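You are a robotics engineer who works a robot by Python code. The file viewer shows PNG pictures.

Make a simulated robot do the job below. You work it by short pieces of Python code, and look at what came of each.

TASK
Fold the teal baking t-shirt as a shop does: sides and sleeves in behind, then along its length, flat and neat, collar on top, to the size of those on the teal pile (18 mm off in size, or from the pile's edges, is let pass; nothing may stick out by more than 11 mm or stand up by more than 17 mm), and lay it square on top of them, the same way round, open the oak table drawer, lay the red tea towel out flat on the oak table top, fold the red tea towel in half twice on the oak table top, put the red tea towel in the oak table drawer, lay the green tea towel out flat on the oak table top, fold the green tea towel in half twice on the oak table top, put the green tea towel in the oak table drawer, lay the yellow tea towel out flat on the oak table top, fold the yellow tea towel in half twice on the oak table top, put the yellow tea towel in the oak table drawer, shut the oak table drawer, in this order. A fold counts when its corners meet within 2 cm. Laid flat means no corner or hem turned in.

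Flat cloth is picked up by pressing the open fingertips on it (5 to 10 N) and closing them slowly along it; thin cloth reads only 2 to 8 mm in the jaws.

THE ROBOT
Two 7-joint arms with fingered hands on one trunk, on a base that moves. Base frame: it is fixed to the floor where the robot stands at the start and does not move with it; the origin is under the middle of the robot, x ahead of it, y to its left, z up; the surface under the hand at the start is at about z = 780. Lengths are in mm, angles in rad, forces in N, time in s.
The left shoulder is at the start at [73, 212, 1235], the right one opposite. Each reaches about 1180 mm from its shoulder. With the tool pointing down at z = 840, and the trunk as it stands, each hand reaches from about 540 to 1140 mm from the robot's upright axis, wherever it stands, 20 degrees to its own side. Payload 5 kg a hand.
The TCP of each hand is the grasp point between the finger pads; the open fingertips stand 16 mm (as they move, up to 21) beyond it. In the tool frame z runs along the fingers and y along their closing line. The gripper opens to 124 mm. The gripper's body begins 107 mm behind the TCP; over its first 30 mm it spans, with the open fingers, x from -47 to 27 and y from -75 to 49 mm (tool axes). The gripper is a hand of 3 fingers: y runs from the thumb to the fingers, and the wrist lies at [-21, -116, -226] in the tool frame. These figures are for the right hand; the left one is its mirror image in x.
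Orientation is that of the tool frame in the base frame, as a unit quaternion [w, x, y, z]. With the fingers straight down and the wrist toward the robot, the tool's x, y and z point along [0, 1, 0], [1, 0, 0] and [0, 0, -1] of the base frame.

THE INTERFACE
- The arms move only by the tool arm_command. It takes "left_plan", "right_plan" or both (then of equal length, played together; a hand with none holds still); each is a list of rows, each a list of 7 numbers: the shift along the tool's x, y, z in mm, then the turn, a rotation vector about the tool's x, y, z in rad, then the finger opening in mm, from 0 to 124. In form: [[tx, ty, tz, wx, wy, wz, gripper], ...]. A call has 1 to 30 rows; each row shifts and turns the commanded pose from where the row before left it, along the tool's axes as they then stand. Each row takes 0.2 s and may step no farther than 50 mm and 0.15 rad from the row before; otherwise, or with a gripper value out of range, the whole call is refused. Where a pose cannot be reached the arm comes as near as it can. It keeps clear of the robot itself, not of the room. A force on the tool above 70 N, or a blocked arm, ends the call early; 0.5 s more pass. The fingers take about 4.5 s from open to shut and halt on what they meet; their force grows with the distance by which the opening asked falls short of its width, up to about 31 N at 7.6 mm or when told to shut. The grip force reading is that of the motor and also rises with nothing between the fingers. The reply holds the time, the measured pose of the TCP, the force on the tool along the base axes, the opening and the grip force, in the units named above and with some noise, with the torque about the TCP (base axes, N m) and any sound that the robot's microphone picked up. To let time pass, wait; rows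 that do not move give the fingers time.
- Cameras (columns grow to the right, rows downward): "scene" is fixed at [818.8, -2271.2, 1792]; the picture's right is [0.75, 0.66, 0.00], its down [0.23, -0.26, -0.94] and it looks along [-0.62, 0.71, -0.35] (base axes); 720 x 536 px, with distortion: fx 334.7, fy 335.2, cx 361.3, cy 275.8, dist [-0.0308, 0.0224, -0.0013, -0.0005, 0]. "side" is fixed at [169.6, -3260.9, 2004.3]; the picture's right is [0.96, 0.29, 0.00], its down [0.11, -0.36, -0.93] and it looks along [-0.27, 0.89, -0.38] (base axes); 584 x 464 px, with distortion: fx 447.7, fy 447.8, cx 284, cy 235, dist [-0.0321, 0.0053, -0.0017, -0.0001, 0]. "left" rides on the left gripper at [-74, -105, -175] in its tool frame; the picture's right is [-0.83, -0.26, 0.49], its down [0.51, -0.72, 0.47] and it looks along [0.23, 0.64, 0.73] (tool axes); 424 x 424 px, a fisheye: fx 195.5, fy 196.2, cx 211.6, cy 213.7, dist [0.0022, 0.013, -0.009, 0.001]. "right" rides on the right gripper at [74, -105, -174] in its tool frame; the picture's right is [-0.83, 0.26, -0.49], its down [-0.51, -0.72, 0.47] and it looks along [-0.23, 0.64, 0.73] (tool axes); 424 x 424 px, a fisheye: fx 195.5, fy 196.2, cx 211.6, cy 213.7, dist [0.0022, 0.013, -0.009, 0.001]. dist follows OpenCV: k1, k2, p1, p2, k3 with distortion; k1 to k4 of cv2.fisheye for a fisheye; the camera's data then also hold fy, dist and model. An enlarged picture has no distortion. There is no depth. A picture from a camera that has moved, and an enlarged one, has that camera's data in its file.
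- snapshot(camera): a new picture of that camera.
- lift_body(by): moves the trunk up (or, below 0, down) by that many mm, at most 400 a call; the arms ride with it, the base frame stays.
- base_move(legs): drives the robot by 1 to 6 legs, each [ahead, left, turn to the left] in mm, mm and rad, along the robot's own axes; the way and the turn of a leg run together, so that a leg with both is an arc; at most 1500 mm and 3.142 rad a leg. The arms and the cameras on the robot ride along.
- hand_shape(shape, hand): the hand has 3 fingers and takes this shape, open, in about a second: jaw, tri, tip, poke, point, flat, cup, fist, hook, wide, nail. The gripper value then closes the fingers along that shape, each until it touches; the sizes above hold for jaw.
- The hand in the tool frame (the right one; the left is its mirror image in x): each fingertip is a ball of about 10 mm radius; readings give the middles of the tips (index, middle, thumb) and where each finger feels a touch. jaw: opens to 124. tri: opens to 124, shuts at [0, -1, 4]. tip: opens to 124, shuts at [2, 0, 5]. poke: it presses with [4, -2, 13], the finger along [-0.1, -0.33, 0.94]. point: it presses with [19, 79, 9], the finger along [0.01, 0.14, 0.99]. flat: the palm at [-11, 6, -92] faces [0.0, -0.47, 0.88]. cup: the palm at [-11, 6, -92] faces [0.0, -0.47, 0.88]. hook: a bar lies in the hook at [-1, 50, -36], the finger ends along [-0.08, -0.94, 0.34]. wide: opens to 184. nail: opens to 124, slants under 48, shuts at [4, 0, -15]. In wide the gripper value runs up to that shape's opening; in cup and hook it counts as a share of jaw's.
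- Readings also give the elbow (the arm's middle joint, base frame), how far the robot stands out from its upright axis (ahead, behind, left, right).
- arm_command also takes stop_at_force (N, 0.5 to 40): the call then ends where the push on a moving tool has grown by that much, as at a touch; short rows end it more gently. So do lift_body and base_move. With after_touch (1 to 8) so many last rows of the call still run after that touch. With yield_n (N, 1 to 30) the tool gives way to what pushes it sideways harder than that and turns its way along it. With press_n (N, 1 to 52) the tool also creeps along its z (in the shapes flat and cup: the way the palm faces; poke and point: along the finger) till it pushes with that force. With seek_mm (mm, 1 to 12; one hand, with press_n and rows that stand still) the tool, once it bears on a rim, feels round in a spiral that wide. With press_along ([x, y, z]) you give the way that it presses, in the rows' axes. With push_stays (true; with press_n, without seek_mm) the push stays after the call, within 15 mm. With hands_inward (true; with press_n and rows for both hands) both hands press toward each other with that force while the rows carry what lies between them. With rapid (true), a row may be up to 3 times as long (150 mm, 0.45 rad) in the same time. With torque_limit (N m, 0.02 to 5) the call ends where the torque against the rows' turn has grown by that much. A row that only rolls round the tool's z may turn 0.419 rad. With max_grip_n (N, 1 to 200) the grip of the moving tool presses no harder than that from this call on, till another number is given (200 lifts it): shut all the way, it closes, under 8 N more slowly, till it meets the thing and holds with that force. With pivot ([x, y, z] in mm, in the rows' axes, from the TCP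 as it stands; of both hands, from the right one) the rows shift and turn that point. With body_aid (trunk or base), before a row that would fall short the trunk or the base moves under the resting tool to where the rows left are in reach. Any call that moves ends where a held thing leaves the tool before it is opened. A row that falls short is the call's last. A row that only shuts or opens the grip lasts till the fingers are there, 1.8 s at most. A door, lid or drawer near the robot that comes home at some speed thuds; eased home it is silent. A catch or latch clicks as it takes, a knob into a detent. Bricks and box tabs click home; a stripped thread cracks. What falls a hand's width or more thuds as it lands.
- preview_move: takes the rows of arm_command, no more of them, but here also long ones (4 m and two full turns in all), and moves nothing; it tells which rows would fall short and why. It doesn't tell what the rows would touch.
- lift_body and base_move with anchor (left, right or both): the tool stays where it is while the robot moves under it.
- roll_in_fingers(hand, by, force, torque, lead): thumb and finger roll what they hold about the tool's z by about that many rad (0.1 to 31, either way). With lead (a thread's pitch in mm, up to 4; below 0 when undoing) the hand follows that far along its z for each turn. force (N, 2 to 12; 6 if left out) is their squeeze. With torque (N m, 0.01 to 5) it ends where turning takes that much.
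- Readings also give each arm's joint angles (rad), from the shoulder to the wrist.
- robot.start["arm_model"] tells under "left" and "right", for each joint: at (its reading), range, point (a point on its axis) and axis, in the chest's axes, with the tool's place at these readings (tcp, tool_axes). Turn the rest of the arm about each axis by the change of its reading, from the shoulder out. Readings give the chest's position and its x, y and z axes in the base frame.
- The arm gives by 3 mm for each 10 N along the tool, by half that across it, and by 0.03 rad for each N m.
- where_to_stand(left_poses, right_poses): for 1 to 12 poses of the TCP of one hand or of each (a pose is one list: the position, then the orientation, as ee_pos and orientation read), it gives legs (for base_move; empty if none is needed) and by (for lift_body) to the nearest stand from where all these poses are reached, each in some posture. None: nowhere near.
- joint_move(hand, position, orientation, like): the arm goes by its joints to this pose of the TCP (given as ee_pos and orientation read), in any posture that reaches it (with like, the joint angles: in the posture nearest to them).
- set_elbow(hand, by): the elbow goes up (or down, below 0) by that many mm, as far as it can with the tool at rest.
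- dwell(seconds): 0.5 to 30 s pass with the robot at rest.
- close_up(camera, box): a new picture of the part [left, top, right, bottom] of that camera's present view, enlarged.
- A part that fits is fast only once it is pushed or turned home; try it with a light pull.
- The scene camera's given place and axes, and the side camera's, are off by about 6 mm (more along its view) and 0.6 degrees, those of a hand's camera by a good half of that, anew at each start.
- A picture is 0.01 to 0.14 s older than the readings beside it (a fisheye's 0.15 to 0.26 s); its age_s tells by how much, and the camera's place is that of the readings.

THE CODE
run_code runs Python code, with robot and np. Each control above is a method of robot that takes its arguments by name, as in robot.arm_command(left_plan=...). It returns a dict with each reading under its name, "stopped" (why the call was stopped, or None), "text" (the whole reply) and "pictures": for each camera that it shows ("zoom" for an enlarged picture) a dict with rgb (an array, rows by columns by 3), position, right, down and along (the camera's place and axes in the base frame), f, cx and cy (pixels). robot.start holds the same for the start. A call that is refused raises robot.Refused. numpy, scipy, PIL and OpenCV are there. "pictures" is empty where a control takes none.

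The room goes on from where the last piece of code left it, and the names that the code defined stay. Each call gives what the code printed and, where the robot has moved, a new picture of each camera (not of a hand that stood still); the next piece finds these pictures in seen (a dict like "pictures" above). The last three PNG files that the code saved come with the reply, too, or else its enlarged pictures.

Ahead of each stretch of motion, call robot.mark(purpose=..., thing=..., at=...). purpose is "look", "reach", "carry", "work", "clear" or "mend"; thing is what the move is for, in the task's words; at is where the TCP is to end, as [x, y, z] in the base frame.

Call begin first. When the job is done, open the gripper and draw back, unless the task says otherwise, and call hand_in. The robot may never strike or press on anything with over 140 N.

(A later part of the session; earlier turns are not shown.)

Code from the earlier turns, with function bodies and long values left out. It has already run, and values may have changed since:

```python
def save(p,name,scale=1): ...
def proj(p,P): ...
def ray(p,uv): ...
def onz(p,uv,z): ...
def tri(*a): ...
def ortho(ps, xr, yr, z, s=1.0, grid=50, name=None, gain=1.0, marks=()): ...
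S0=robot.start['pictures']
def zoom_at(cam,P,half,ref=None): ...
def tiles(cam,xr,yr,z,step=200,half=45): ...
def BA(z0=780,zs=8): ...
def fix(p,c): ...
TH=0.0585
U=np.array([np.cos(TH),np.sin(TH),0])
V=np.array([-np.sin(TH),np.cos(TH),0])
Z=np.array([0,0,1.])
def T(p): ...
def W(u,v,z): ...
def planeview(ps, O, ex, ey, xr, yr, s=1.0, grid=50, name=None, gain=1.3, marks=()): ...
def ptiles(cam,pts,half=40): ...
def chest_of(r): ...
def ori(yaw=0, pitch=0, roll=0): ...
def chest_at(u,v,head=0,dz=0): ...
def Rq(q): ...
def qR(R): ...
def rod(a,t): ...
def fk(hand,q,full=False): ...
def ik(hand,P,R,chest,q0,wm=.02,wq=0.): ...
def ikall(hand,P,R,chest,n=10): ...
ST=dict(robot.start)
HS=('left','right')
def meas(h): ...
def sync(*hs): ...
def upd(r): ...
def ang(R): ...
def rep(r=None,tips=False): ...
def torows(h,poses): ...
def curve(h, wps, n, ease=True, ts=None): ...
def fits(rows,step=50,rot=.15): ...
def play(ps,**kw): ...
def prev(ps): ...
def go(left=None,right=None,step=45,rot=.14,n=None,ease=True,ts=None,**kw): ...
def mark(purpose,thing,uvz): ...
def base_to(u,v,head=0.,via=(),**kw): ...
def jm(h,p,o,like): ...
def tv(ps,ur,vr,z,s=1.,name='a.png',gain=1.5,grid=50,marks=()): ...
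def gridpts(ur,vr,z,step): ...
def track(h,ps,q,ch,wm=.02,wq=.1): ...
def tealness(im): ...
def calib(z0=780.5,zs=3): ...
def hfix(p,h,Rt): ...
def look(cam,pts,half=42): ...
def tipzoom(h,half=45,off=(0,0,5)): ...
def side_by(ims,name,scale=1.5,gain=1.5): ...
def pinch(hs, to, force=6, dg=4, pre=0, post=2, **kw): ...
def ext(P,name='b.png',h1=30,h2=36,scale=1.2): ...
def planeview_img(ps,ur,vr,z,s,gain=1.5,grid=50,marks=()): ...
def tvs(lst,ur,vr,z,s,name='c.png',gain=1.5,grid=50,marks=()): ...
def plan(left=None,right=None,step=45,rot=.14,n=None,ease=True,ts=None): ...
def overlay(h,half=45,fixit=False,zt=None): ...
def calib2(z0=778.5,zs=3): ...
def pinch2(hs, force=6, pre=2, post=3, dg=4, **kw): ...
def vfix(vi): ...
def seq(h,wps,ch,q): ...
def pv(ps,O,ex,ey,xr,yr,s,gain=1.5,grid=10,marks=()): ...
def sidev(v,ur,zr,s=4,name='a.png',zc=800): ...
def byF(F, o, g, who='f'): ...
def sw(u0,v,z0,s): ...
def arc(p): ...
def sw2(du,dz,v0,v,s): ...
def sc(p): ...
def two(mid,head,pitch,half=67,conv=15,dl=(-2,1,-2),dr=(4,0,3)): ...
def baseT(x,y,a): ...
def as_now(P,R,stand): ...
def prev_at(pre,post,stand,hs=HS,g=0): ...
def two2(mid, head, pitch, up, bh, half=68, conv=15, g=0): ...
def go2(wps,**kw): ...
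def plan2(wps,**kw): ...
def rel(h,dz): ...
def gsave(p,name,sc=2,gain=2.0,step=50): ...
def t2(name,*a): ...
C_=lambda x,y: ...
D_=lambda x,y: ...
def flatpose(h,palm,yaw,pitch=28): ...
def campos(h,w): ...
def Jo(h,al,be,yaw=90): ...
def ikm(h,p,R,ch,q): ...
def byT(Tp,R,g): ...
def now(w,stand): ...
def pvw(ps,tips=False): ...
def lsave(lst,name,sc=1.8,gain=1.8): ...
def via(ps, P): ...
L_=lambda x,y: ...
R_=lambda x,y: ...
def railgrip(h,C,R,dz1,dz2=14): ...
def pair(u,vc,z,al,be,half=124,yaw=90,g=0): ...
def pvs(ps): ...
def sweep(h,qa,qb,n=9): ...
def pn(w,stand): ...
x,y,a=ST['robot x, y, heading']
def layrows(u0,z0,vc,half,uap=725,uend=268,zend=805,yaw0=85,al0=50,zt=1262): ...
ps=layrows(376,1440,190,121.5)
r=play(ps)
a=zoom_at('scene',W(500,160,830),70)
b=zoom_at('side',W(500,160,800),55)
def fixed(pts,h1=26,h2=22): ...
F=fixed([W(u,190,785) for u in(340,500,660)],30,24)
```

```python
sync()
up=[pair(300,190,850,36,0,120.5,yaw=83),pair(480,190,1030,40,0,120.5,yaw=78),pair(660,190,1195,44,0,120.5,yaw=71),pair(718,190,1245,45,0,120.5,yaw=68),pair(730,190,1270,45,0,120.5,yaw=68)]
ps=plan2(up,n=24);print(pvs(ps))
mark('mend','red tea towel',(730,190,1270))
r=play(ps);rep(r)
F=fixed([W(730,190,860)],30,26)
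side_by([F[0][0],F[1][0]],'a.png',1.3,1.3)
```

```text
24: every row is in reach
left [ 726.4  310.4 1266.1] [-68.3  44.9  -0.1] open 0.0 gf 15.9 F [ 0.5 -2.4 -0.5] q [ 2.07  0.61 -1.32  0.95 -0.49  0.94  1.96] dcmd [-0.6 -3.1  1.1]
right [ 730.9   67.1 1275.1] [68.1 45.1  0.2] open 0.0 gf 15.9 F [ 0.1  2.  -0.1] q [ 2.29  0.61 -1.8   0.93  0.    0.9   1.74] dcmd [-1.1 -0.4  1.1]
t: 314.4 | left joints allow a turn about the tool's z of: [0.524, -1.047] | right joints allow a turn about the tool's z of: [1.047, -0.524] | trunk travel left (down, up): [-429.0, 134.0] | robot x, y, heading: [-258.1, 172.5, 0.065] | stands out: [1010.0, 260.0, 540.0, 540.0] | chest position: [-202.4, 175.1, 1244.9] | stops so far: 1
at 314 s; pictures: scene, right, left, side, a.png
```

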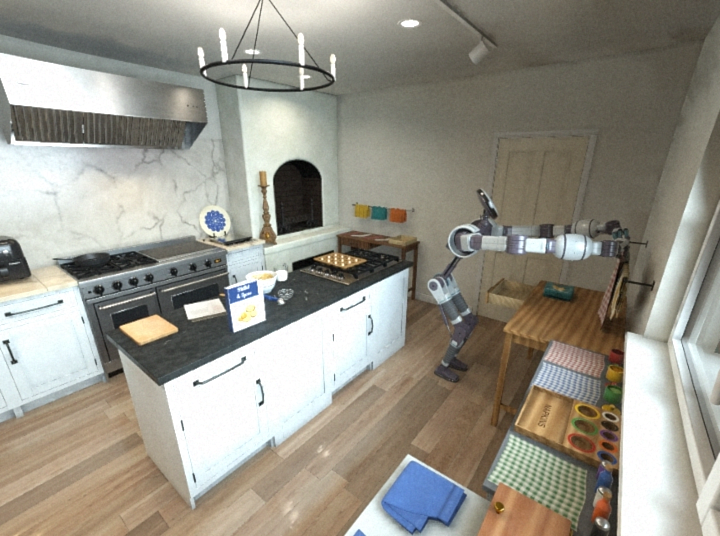

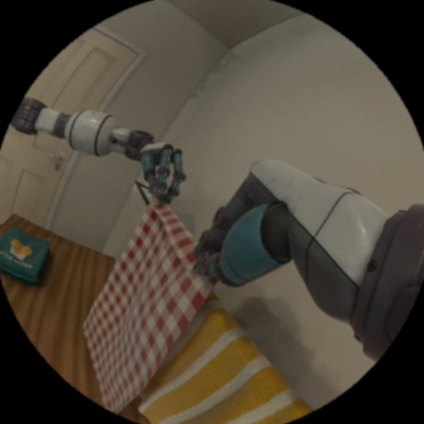

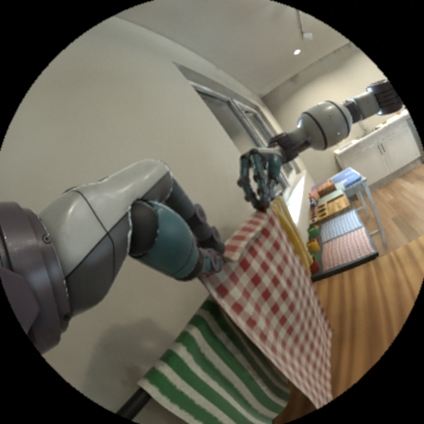

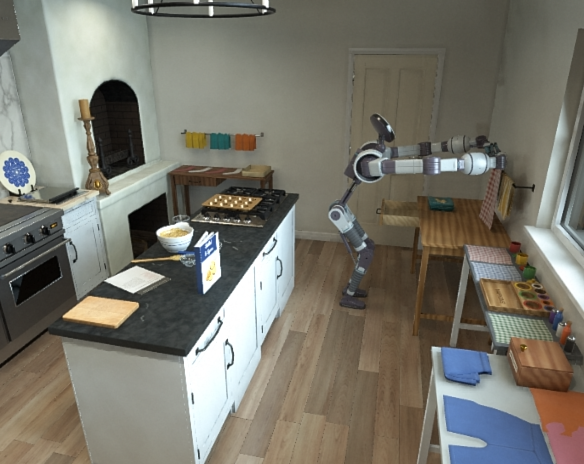

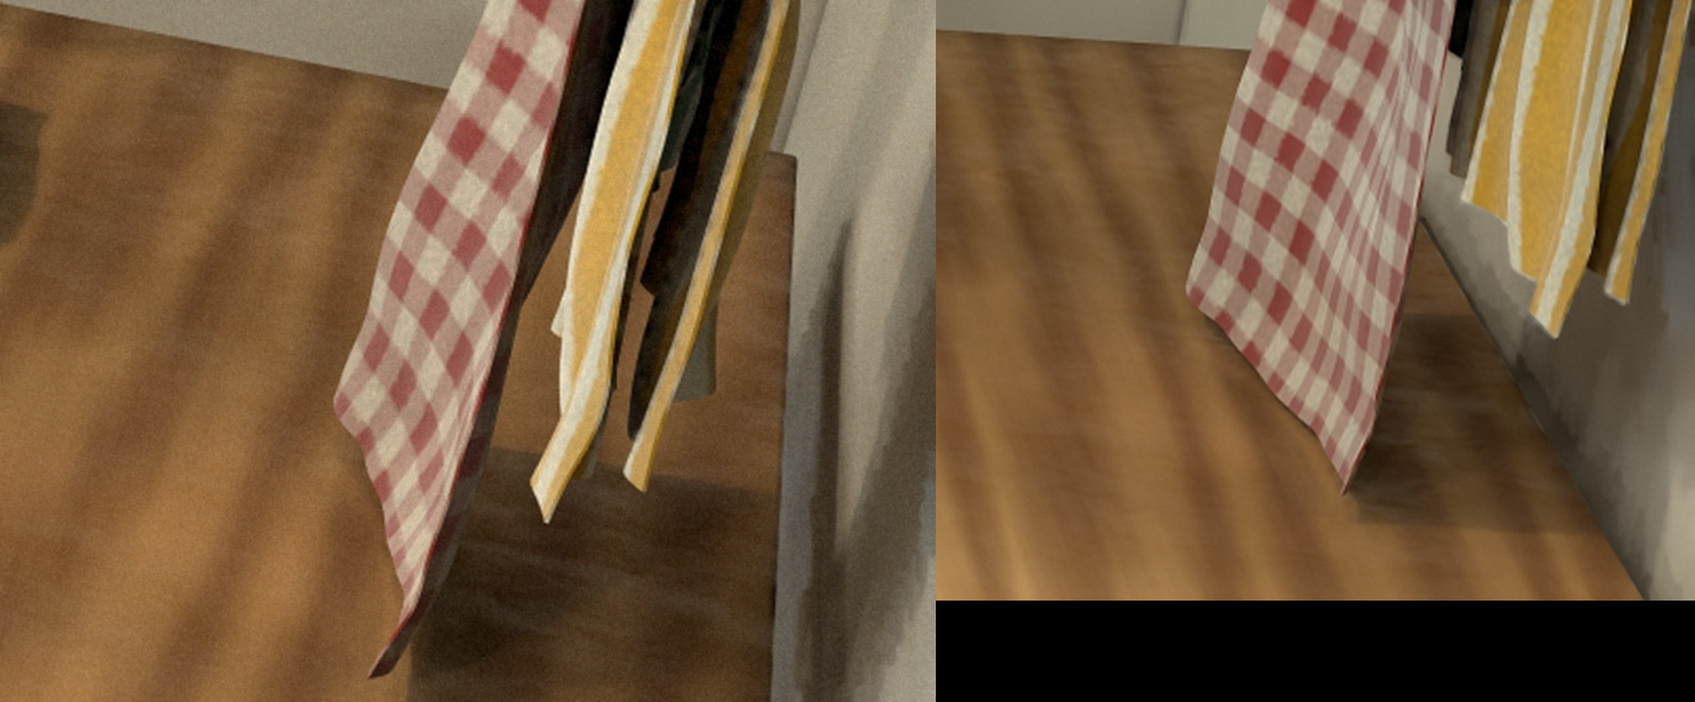

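```python
F=fixed([W(720,190,860)],30,26)
C_=lambda x,y:(F[0][0],(x/1.3,y/1.3));D_=lambda x,y:(F[1][0],((x-936)/1.3,y/1.3))
save(np.hstack([pv(F[0],V*30,Z,-U,(760,1000),(-800,-640),3,1.4,10),pv(F[1],V*30,Z,-U,(760,1000),(-800,-640),3,1.4,10),pv(F[1],V*330,Z,-U,(760,1000),(-800,-640),3,1.4,10)]),'a.png')
t2('near',C_(372,678),D_(1344,494));t2('far',C_(334,405),D_(1187,292))
BR=look('right',[W(720,190,790)],50);BL=look('left',[W(720,190,790)],50)
lsave([BL[1],BR[1]],'b.png',1.8,1.7)
```

```text
near [714.4  42.4 792. ] [0.4, 0.4]
far [679.5 327.5 796.8] [1.8, 1.8]
at 319 s; pictures: a.png, b.png
```

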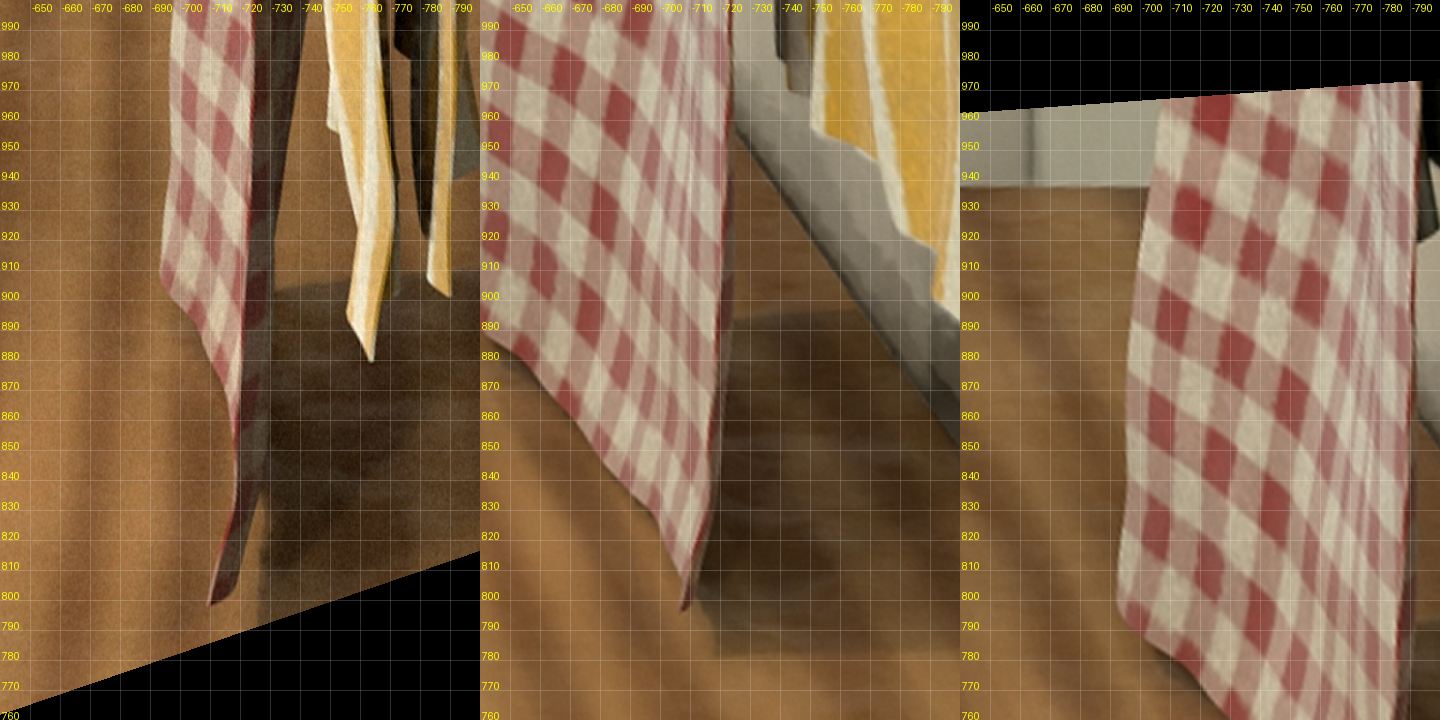

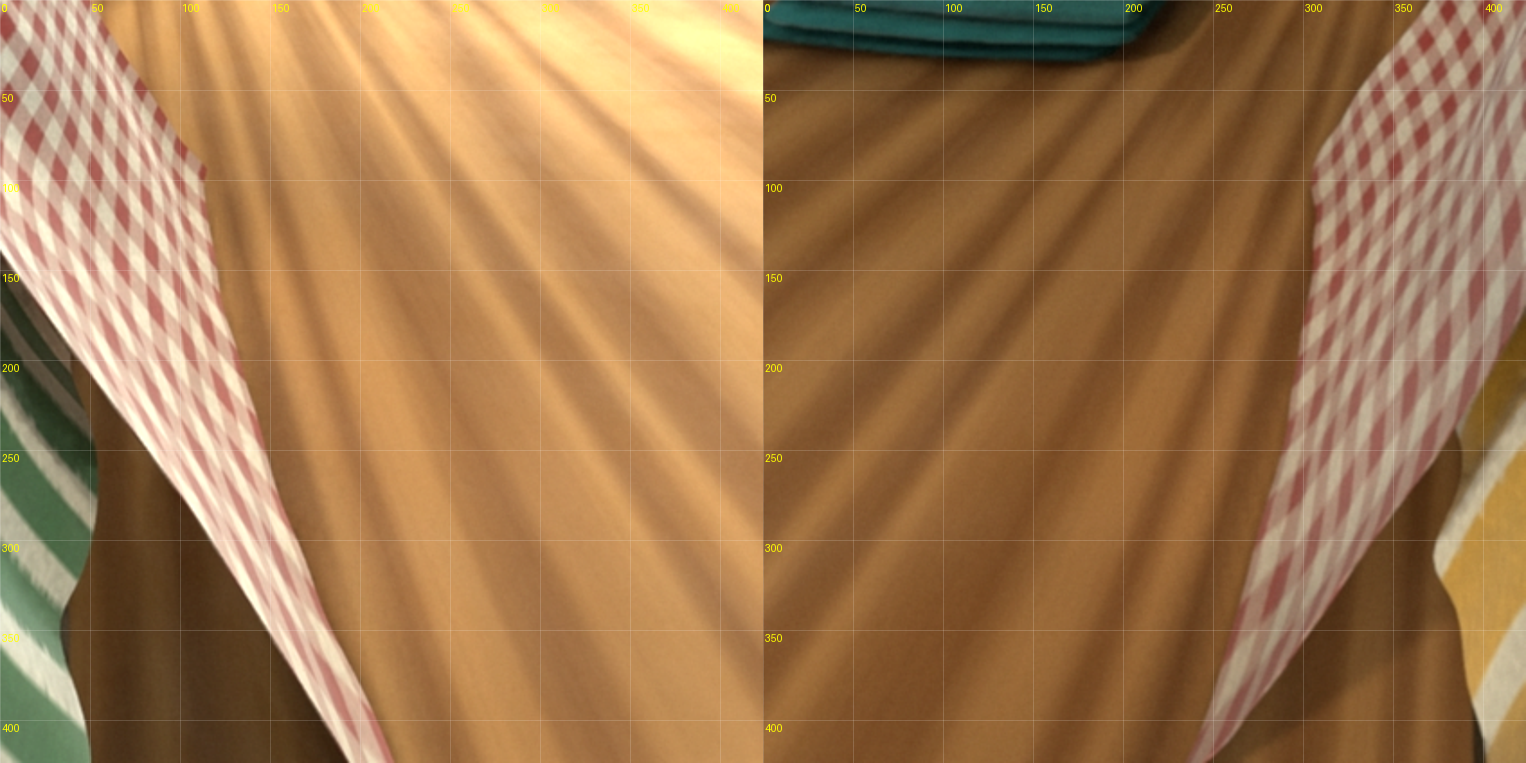

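```python
def rows_uz(uz,vc,half,yaws,als):
    ps={'left':[],'right':[]}
    for (u,z),yw,al in zip(uz,yaws,als):
        w=pair(u,vc,z,al,0,half,yaw=yw)
        for h in ps: ps[h].append((W(*w[h][0]),w[h][1],0))
    return ps
uz=[(730,1289),(730,1302),(725,1295),(709,1270),(688,1239),(660,1205)]
w=np.array([1]*11+[.9,.7,.45,.2]);s=np.cumsum(w)/w.sum()
uz+=[(660+x*(268-660),1205+x*(805-1205)) for x in s];n=len(uz)
ps=rows_uz(uz,190,119.5,np.interp(np.arange(n),[2,n-1],[68,84]),np.interp(np.arange(n),[2,n-1],[45,35]));print(pvs(ps),[fits(torows(h,ps[h]),50,.15) for h in HS])
mark('work','red tea towel',(268,190,805))
r=play(ps);rep(r)
F=fixed([W(720,190,785)],22,18)
side_by([F[0][0],F[1][0]],'a.png',1.3,1.3)
F=fixed([W(u,190,785) for u in(340,500,680)],30,24)
tvs(F,(220,800),(-20,400),780,1.6,'b.png',1.4,20)
```

```text
21: every row is in reach [True, True]
left [263.9 312.7 801. ] [-84.2  34.8   0.2] open 0.0 gf 16.5 F [ 0.4 -1.1 -0.2] q [ 1.31  1.2  -1.43  2.01 -0.5   0.55  1.37] dcmd [-1.1  0.2  1. ]
right [268.9  68.6 811.1] [83.8 35.3 -0. ] open 0.0 gf 15.7 F [0.4 0.5 0.5] q [ 1.72  1.18 -1.9   2.02 -0.13  0.48  1.07] dcmd [-1.1  0.1  2.1]
t: 324.4 | left joints allow a turn about the tool's z of: [4.363, -3.316] | right joints allow a turn about the tool's z of: [3.316, -4.189] | trunk travel left (down, up): [-429.0, 134.0] | robot x, y, heading: [-258.1, 172.5, 0.065] | stands out: [580.0, 260.0, 730.0, 730.0] | chest position: [-201.8, 175.0, 1243.3] | stops so far: 1
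at 324 s; pictures: scene, right, left, side, a.png, b.png
```

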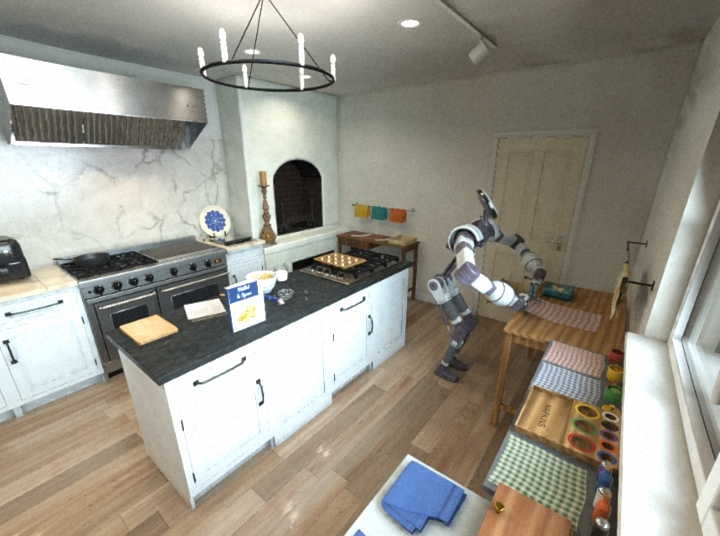

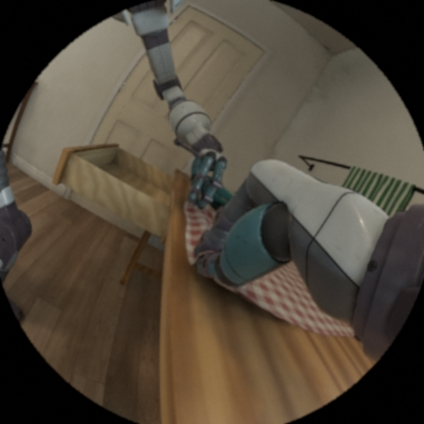

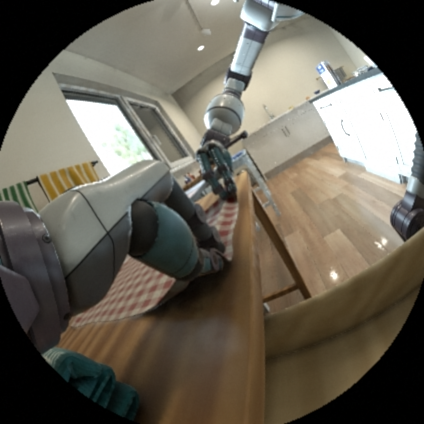

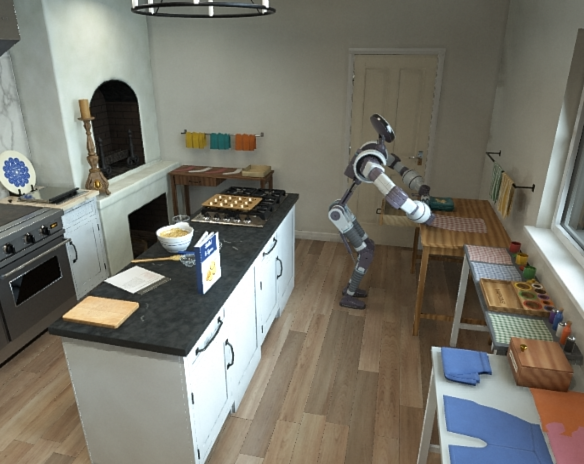

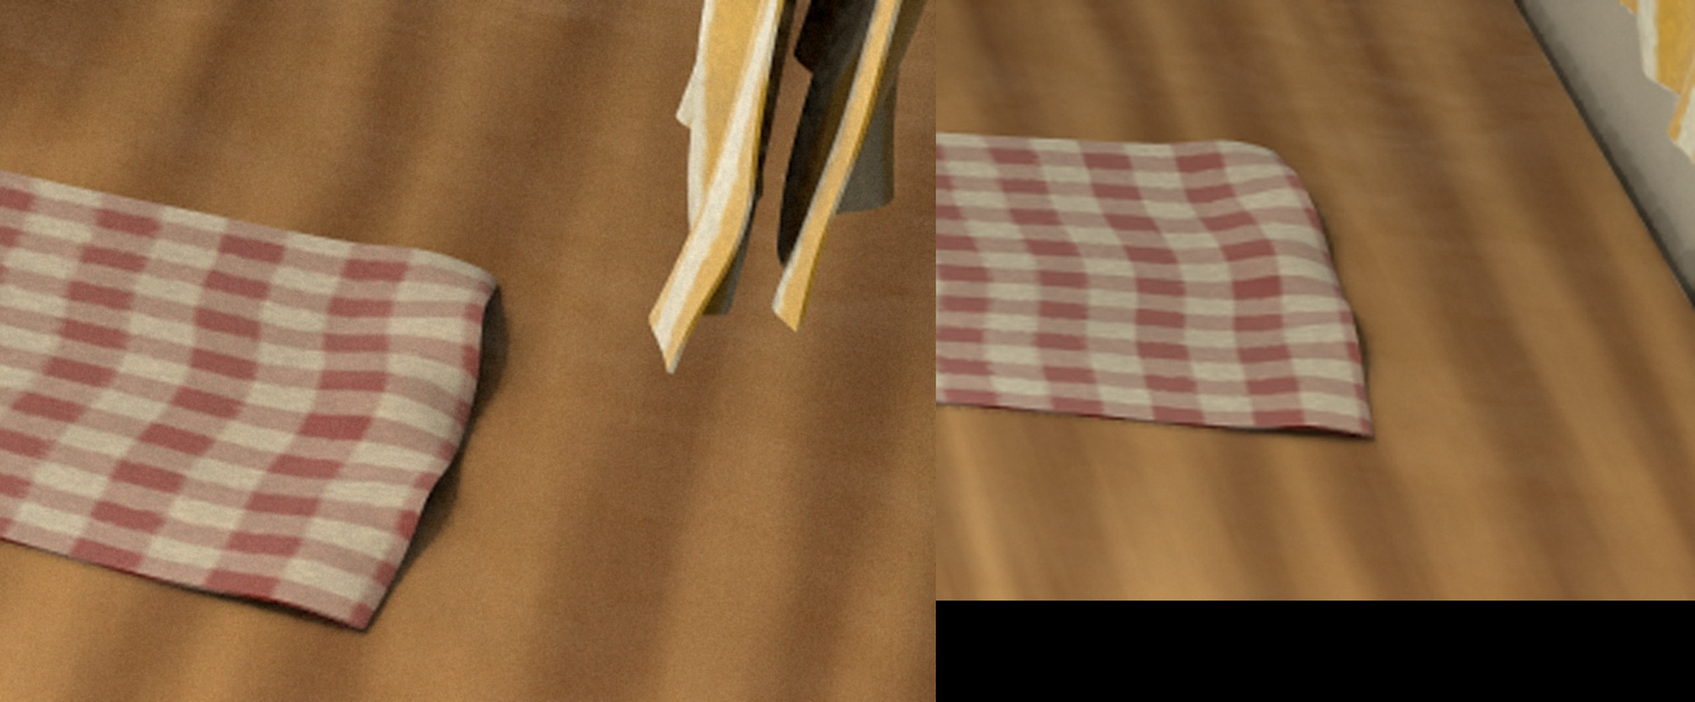

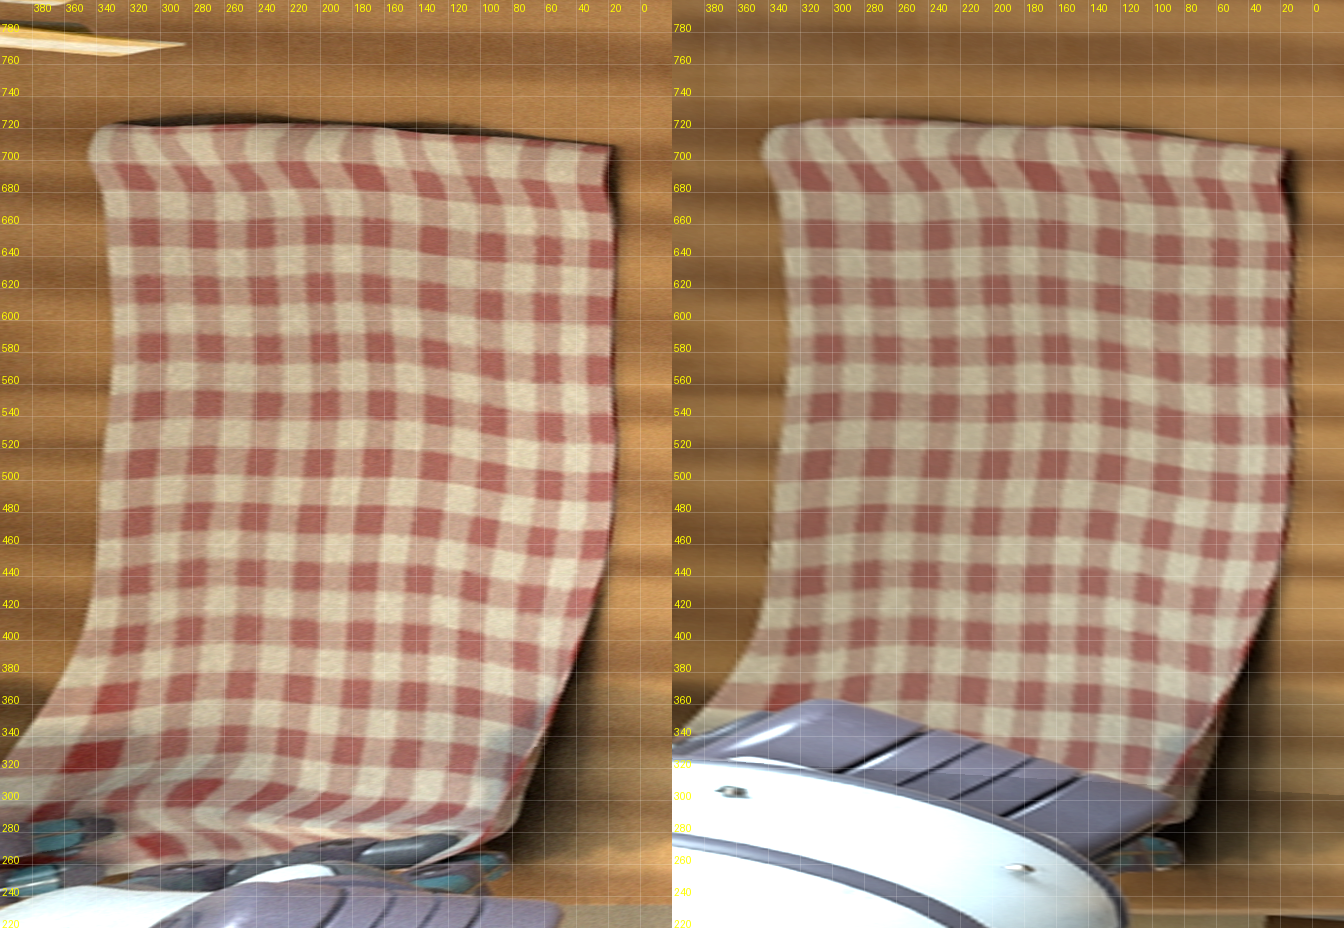

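```python
def thumb(h):
    p,R=meas(h);return T(p+R@np.array(ST[h+'_fingertips'][2]))
def release_side(hs=HS,g=24,out=42):
    w={}
    for h in hs:
        s=1 if h=='left' else -1;R=meas(h)[1];t=thumb(h)
        w[h]=[byT(t,R,g),byT(t+[0,s*out,0],R,g)]
    return w
sync()
w=release_side()
mark('clear','red tea towel',w['right'][-1][0])
r=go(left=w['left'][:1],right=w['right'][:1],n=4,ease=False)
a={h:np.array(w[h][1][0]) for h in HS}
wl=[w['left'][1],(tuple(a['left']+[0,8,70]),(-76,28,0),28),((370,335,920),(-35,15,0),32),((470,308,900),(-5,4,0),34)]
wr=[w['right'][1],(tuple(a['right']+[0,-8,70]),(76,28,0),28),((370,35,925),(35,15,0),32),((470,52,905),(5,4,0),34)]
ps=plan(left=wl,right=wr,ts=[0,3,6,12,17],n=18);print(pvs(ps))
r=play(ps);rep(r)
G=gridpts((240,740),(20,340),780,170)
VL=look('left',G,45);VR=look('right',G,45)
tvs([VL,VR],(220,760),(-20,380),780,1.7,'a.png',1.5,20)
F=fixed([W(u,190,785) for u in(340,500,680)],30,24)
tvs(F,(220,760),(-20,380),780,1.7,'b.png',1.4,20)
```

```text
18: left hand would fall short: row 15, 16, 17, 18 (row 15: joint 5, 7 at its end (1 is at the shoulder); short by 3.0 mm and 0.017 rad; another posture of the arm reaches th / right hand would fall short: row 16, 17, 18 (row 16: joint 5, 7 at its end (1 is at the shoulder); short by 22.0 mm and 0.122 rad; another posture of the arm reaches the 
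left [423.  322.6 914.9] [-19.2   8.9  -1.3] open 33.8 gf 0.0 F [-0.5 -0.4 -0.1] q [ 0.77  0.05 -0.04  2.21 -2.85  1.71  3.01] dcmd [-47.   14.6  14.9]
right [424.7  42.  918.9] [18.6  8.5  1.1] open 31.8 gf 0.0 F [ 0.3 -0.5  0.3] q [ 0.78  0.05 -0.02  2.21 -2.86  1.73  3.01] dcmd [-45.3 -10.   13.9]
t: 340.0 | left hand out of reach, approached as far as the arm can: row 15 (row 15: joint 5, 7 at its end (1 is at the shoulder); short by 3.0 mm and 0.017 rad) | left joints allow a turn about the tool's z of: [6.283, 0.0] | right joints allow a turn about the tool's z of: [0.0, -6.283] | the left forearm leant on something, up to 20 N | trunk travel left (down, up): [-429.0, 134.0] | robot x, y, heading: [-258.0, 172.4, 0.065] | stands out: [750.0, 260.0, 310.0, 320.0] | chest position: [-202.5, 174.9, 1244.7] | stops so far: 1
at 340 s; pictures: scene, right, left, side, a.png, b.png
```

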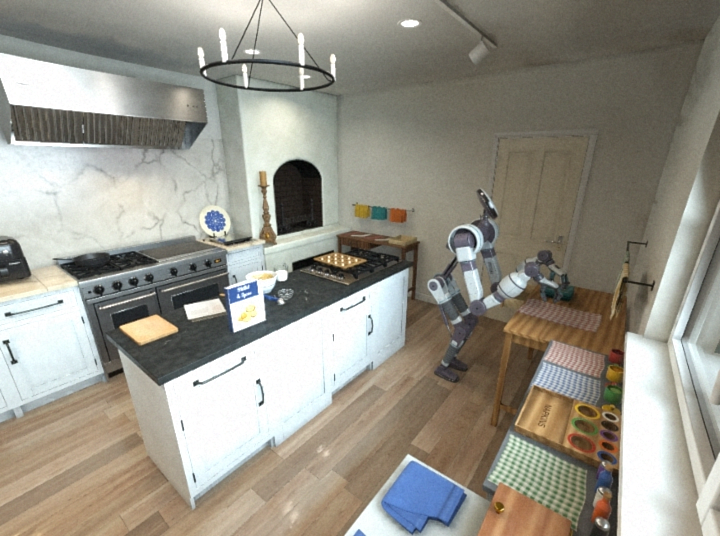

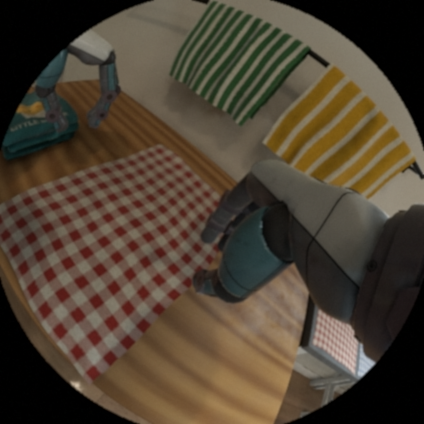

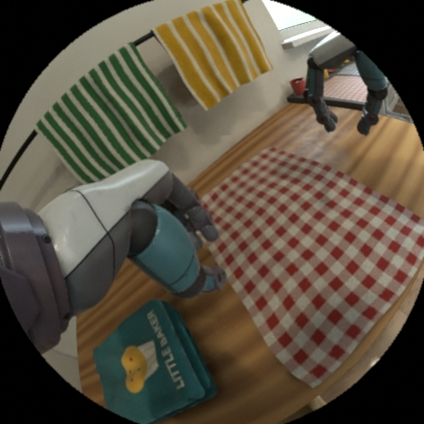

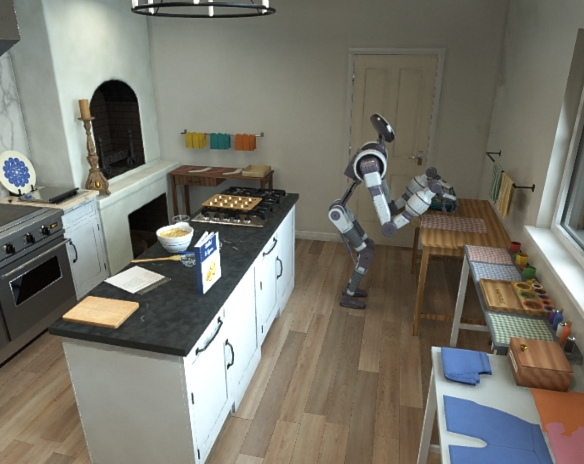

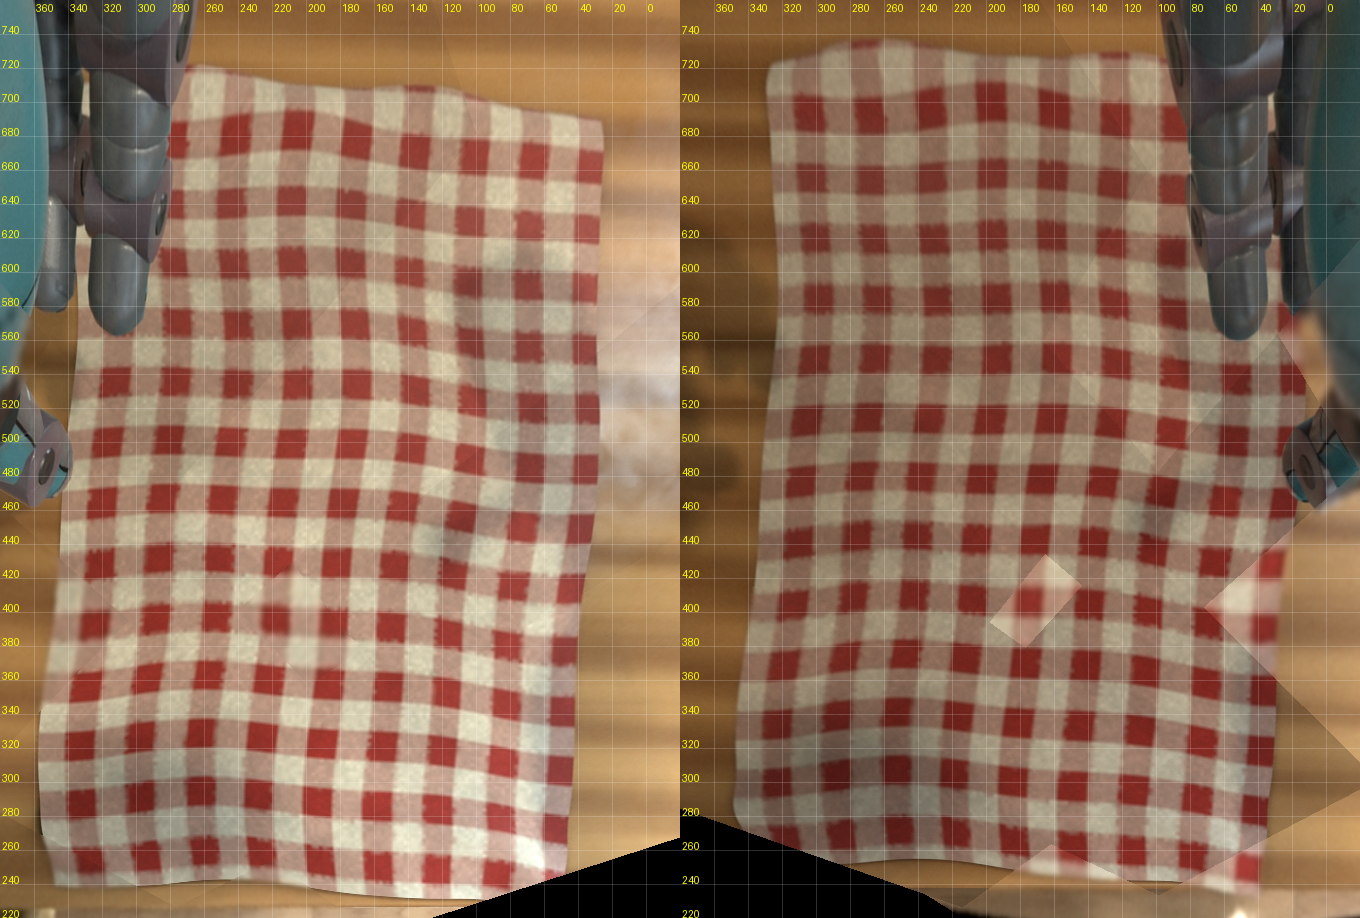

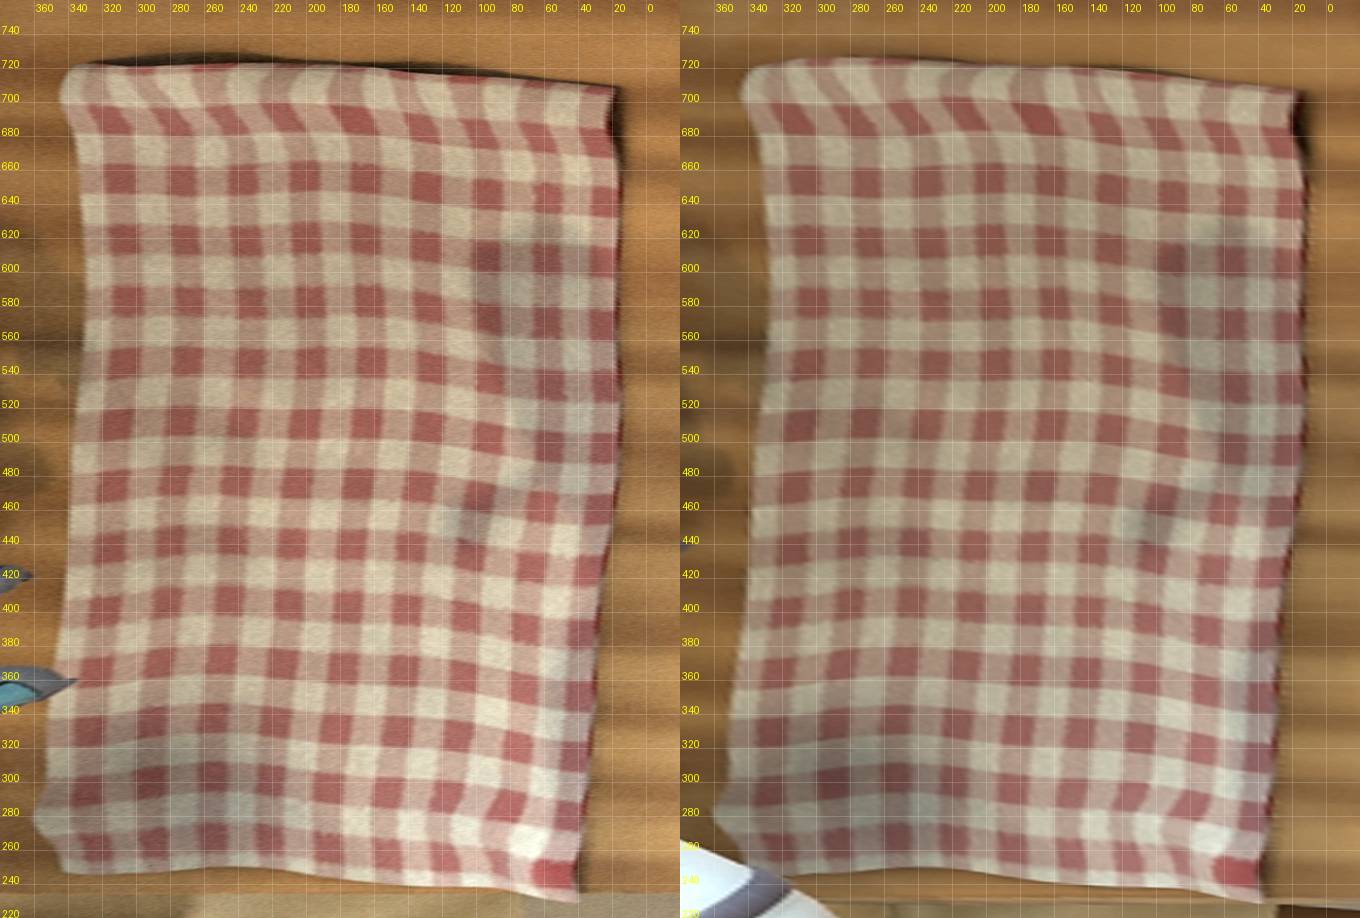

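```python
for h in HS: print(h,T(ST[h+'_elbow']).round(0))
a=zoom_at('scene',W(80,400,820),70); b=zoom_at('side',W(80,400,800),60)
side_by([a['rgb'],b['rgb']],'a.png',1.2,1.3)
sv=fix(zoom_at('side',W(-60,450,700),28,S0['side']),'side')
save(pv([sv],V*360,Z,-U,(600,860),(-120,200),3,1.4,20),'b.png')
ch=chest_of(ST)
def sweep(h,qa,qb,n=9):
    for s in np.linspace(0,1,n):
        q=qa+(qb-qa)*s;p,R,pts,ax=fk(h,q,True);P=ch[0]+ch[1]@p;Rw=ch[1]@R
        print('  ',T(P).round(),'cam',T(P+Rw@np.array([74 if h=='right' else -74,-105,-175.])).round(),'elb',T(ch[0]+ch[1]@pts[3]).round(-1))
for h,p,o in(('left',(480,310,900),(-8,4,0)),('right',(470,55,905),(8,4,0))):
    s=ikm(h,p,ori(*o),ch,[1.5,.7,-1.3,1.9,.6,-1.2,.4]);print(h,s[0].round(2),s[1],s[4]);sweep(h,np.array(ST[h+'_joint angles']),s[0])
```

```text
left [ -2. 421. 788.]
right [  3. -50. 790.]
left [ 1.61  0.85 -1.31  2.04  0.67 -1.26  1.08] 0.012632665461361197 0.4726988703855026
   [423. 323. 914.] cam [ 276.  300. 1072.] elb [ -0. 420. 790.]
   [ 447.  190. 1023.] cam [ 261.  271. 1102.] elb [ 40. 460. 810.]
   [ 403.   90. 1127.] cam [ 252.  245. 1124.] elb [ 80. 510. 840.]
   [ 357.   46. 1213.] cam [ 245.  220. 1146.] elb [110. 550. 880.]
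   [ 362.   44. 1267.] cam [ 246.  200. 1169.] elb [130. 590. 920.]
   [ 427.   61. 1261.] cam [ 267.  186. 1184.] elb [150. 630. 960.]
   [ 507.  101. 1175.] cam [ 306.  183. 1172.] elb [ 150.  670. 1010.]
   [ 539.  184. 1032.] cam [ 345.  203. 1127.] elb [ 150.  700. 1060.]
   [480. 310. 900.] cam [ 354.  253. 1067.] elb [ 140.  740. 1100.]
right [ 1.61  0.89 -1.31  2.08  0.67 -1.26  1.09] 0.014777124037815677 0.437847872221762
   [425.  42. 919.] cam [ 280.   67. 1078.] elb [  0. -50. 790.]
   [ 450.  174. 1030.] cam [ 263.   96. 1108.] elb [ 50. -90. 810.]
   [ 405.  277. 1133.] cam [ 253.  121. 1130.] elb [  80. -140.  850.]
   [ 354.  321. 1219.] cam [ 244.  146. 1152.] elb [ 110. -180.  880.]
   [ 355.  324. 1274.] cam [ 243.  167. 1175.] elb [ 140. -220.  930.]
   [ 418.  307. 1270.] cam [ 261.  180. 1190.] elb [ 150. -260.  970.]
   [ 499.  267. 1184.] cam [ 299.  183. 1179.] elb [ 150. -300. 1020.]
   [ 531.  183. 1039.] cam [ 336.  163. 1133.] elb [ 150. -340. 1060.]
   [470.  55. 905.] cam [ 344.  112. 1072.] elb [ 130. -370. 1100.]
at 340 s; pictures: a.png, b.png
```

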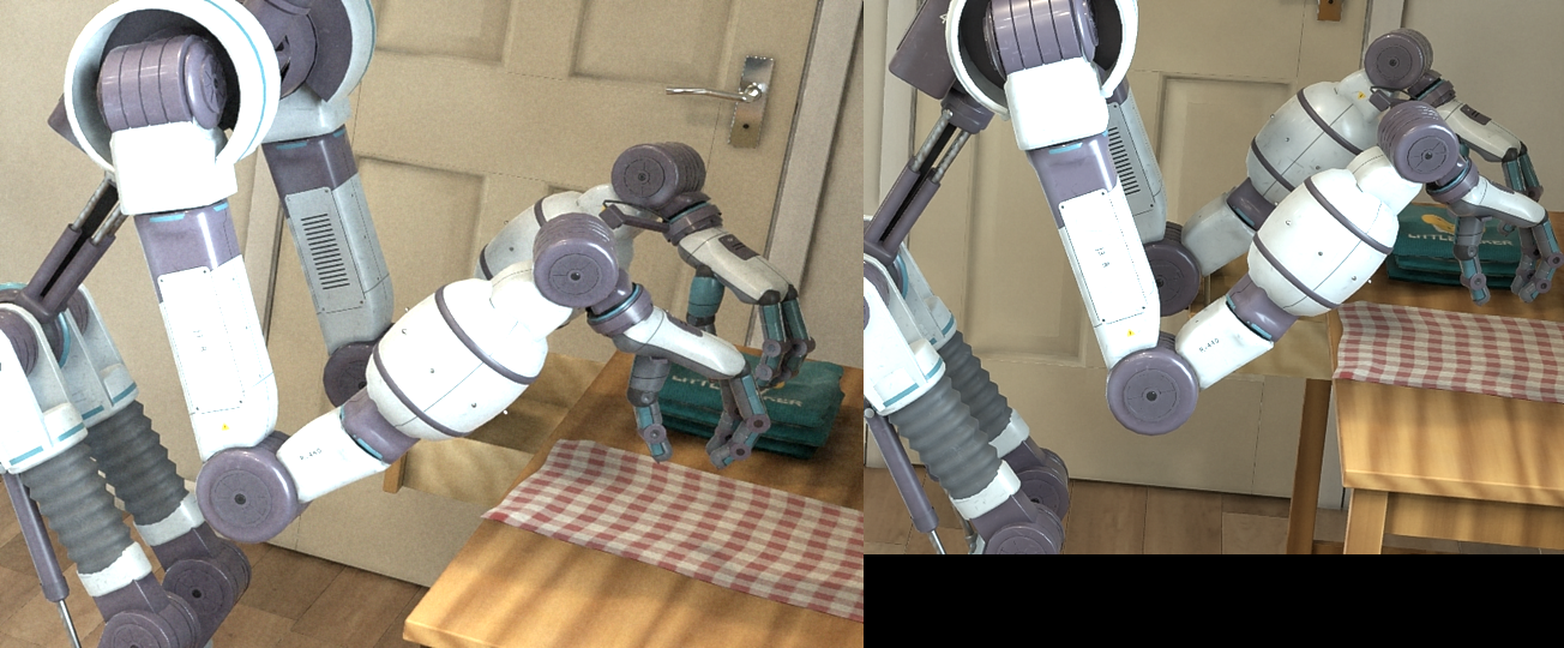

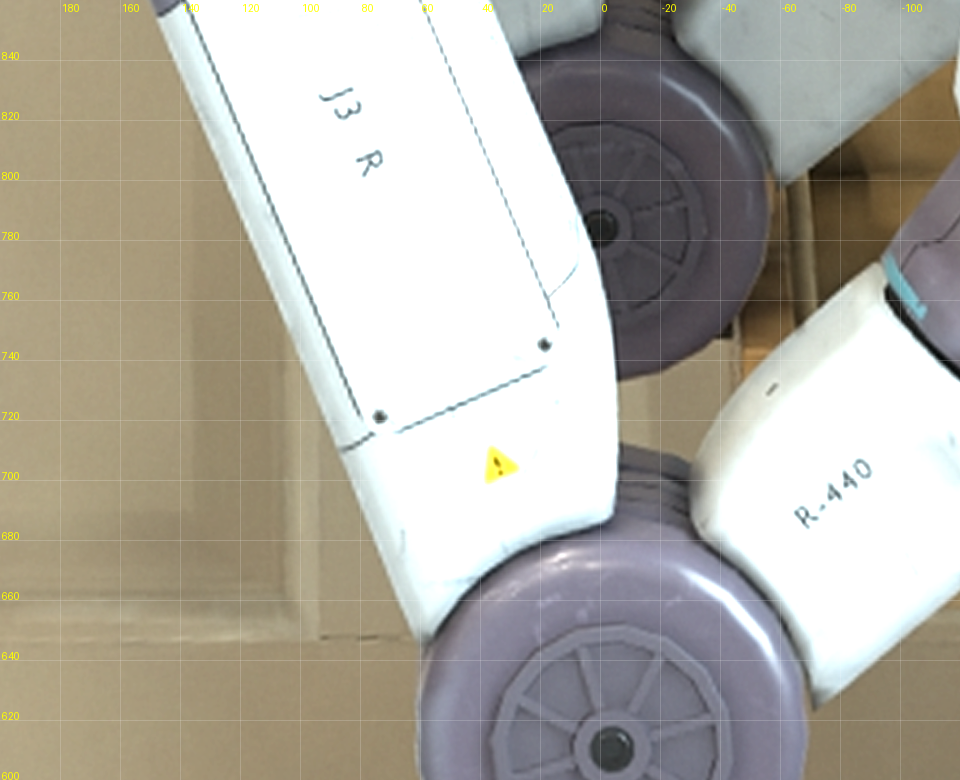

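```python
def fkw(h,q,ch=None):
    ch=ch or chest_of(ST);p,R,pts,ax=fk(h,np.array(q),True);return ch[0]+ch[1]@p,ch[1]@R,ch[0]+ch[1]@pts[3]
def track(h,ps,every=3,q=None,ch=None):
    q=np.array(ST[h+'_joint angles']) if q is None else q;ch=ch or chest_of(ST)
    for i,(P,R,g) in enumerate(ps):
        s=ik(h,P,R,ch,q,.01,.03);s=ik(h,P,R,ch,s[0],.002,.01);q=s[0]
        if i%every==every-1 or i==len(ps)-1: print('   ',h[0],T(P).round(),ang(R).round(),q.round(2),round(s[1]),T(s[3][3]).round(-1))
    return q
def jpath(h,qa,qb,n,g): return [(tuple(T(fkw(h,qa+(qb-qa)*s)[0])),fkw(h,qa+(qb-qa)*s)[1],g) for s in np.linspace(0,1,n+1)[1:]]
def safe(ps,**kw):
    s=pvs(ps);print(s)
    if 'every row' not in s: raise RuntimeError('not played')
    return play(ps,**kw)
sync()
W_={}
for h,s,v0,pe in(('left',1,335,(482,308,900)),('right',-1,35,(470,55,905))):
    back=[((385,v0,950),(-35*s,15,0),34),((350,v0,990),(-70*s,32,0),34)]
    qa=ikm(h,back[-1][0],ori(*back[-1][1]),ch,[1.4,1.15,-1.4,2.0,-.5,.45,1.4])[0]
    qb=ikm(h,pe,ori(-8*s,4,0),ch,[1.5,.7,-1.3,1.9,.6,-1.2,.4])[0]
    print(qa.round(2),qb.round(2))
    W_[h]=back+jpath(h,qa,qb,6,34)
ps=plan(**W_);print(pvs(ps));track('left',ps['left'],2);
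```

```text
[ 1.68  1.3  -1.43  2.14 -0.82  0.44  2.1 ] [ 1.62  0.84 -1.31  2.03  0.67 -1.26  1.08]
[ 1.67  1.31 -1.41  2.14 -0.81  0.44  2.09] [ 1.61  0.89 -1.31  2.08  0.67 -1.26  1.09]
24: left hand would fall short: row 20, 21, 22, 23 (row 20: joint 5, 7 at its end (1 is at the shoulder); short by 18.0 mm and 0.087 rad; another posture of the arm reaches t / right hand would fall short: row 20, 21, 22, 23 (row 20: joint 5, 7 at its end (1 is at the shoulder); short by 18.0 mm and 0.087 rad; another posture of the arm reaches 
    l [397. 332. 938.] [-29.  13.  -1.] [ 0.76  0.1   0.02  2.27 -2.65  1.72  2.91] 0 [-10. 450. 790.]
    l [376. 335. 958.] [-41.  18.  -1.] [ 0.74  0.16  0.1   2.29 -2.37  1.69  2.8 ] 0 [-20. 480. 790.]
    l [360. 336. 970.] [-53.  24.  -1.] [ 0.73  0.22  0.15  2.25 -2.08  1.65  2.68] 0 [-30. 510. 790.]
    l [351. 335. 983.] [-65.  30.  -1.] [ 0.74  0.28  0.17  2.17 -1.82  1.62  2.54] 0 [-20. 540. 800.]
    l [ 375.  317. 1014.] [-64.  38.  -0.] [ 0.76  0.26  0.16  2.15 -1.76  1.49  2.53] 0 [-10. 530. 800.]
    l [ 437.  292. 1049.] [-52.  46.  -3.] [ 0.8   0.18  0.13  2.12 -1.91  1.3   2.6 ] 0 [ 10. 490. 800.]
    l [ 491.  286. 1059.] [-36.  49.  -9.] [ 0.83  0.09  0.11  2.1  -2.15  1.18  2.72] 0 [ 20. 450. 800.]
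    l [ 530.  294. 1045.] [-21.  44. -13.] [ 0.85  0.    0.1   2.08 -2.45  1.17  2.85] 0 [ 30. 400. 800.]
    l [ 545.  302. 1004.] [-12.  35. -12.] [ 0.85 -0.07  0.08  2.07 -2.74  1.26  2.96] 0 [ 30. 370. 800.]
    l [534. 307. 958.] [-8. 23. -8.] [ 0.86 -0.07  0.06  2.04 -2.85  1.4   2.99] 4 [ 30. 370. 800.]
    l [506. 308. 919.] [-8. 11. -3.] [ 0.87 -0.02  0.03  2.02 -2.85  1.57  2.99] 8 [ 40. 390. 810.]
    l [482. 308. 900.] [-8.  4. -0.] [ 0.86  0.   -0.    2.02 -2.85  1.68  2.99] 11 [ 40. 400. 810.]
at 340 s; pictures: scene, side
```

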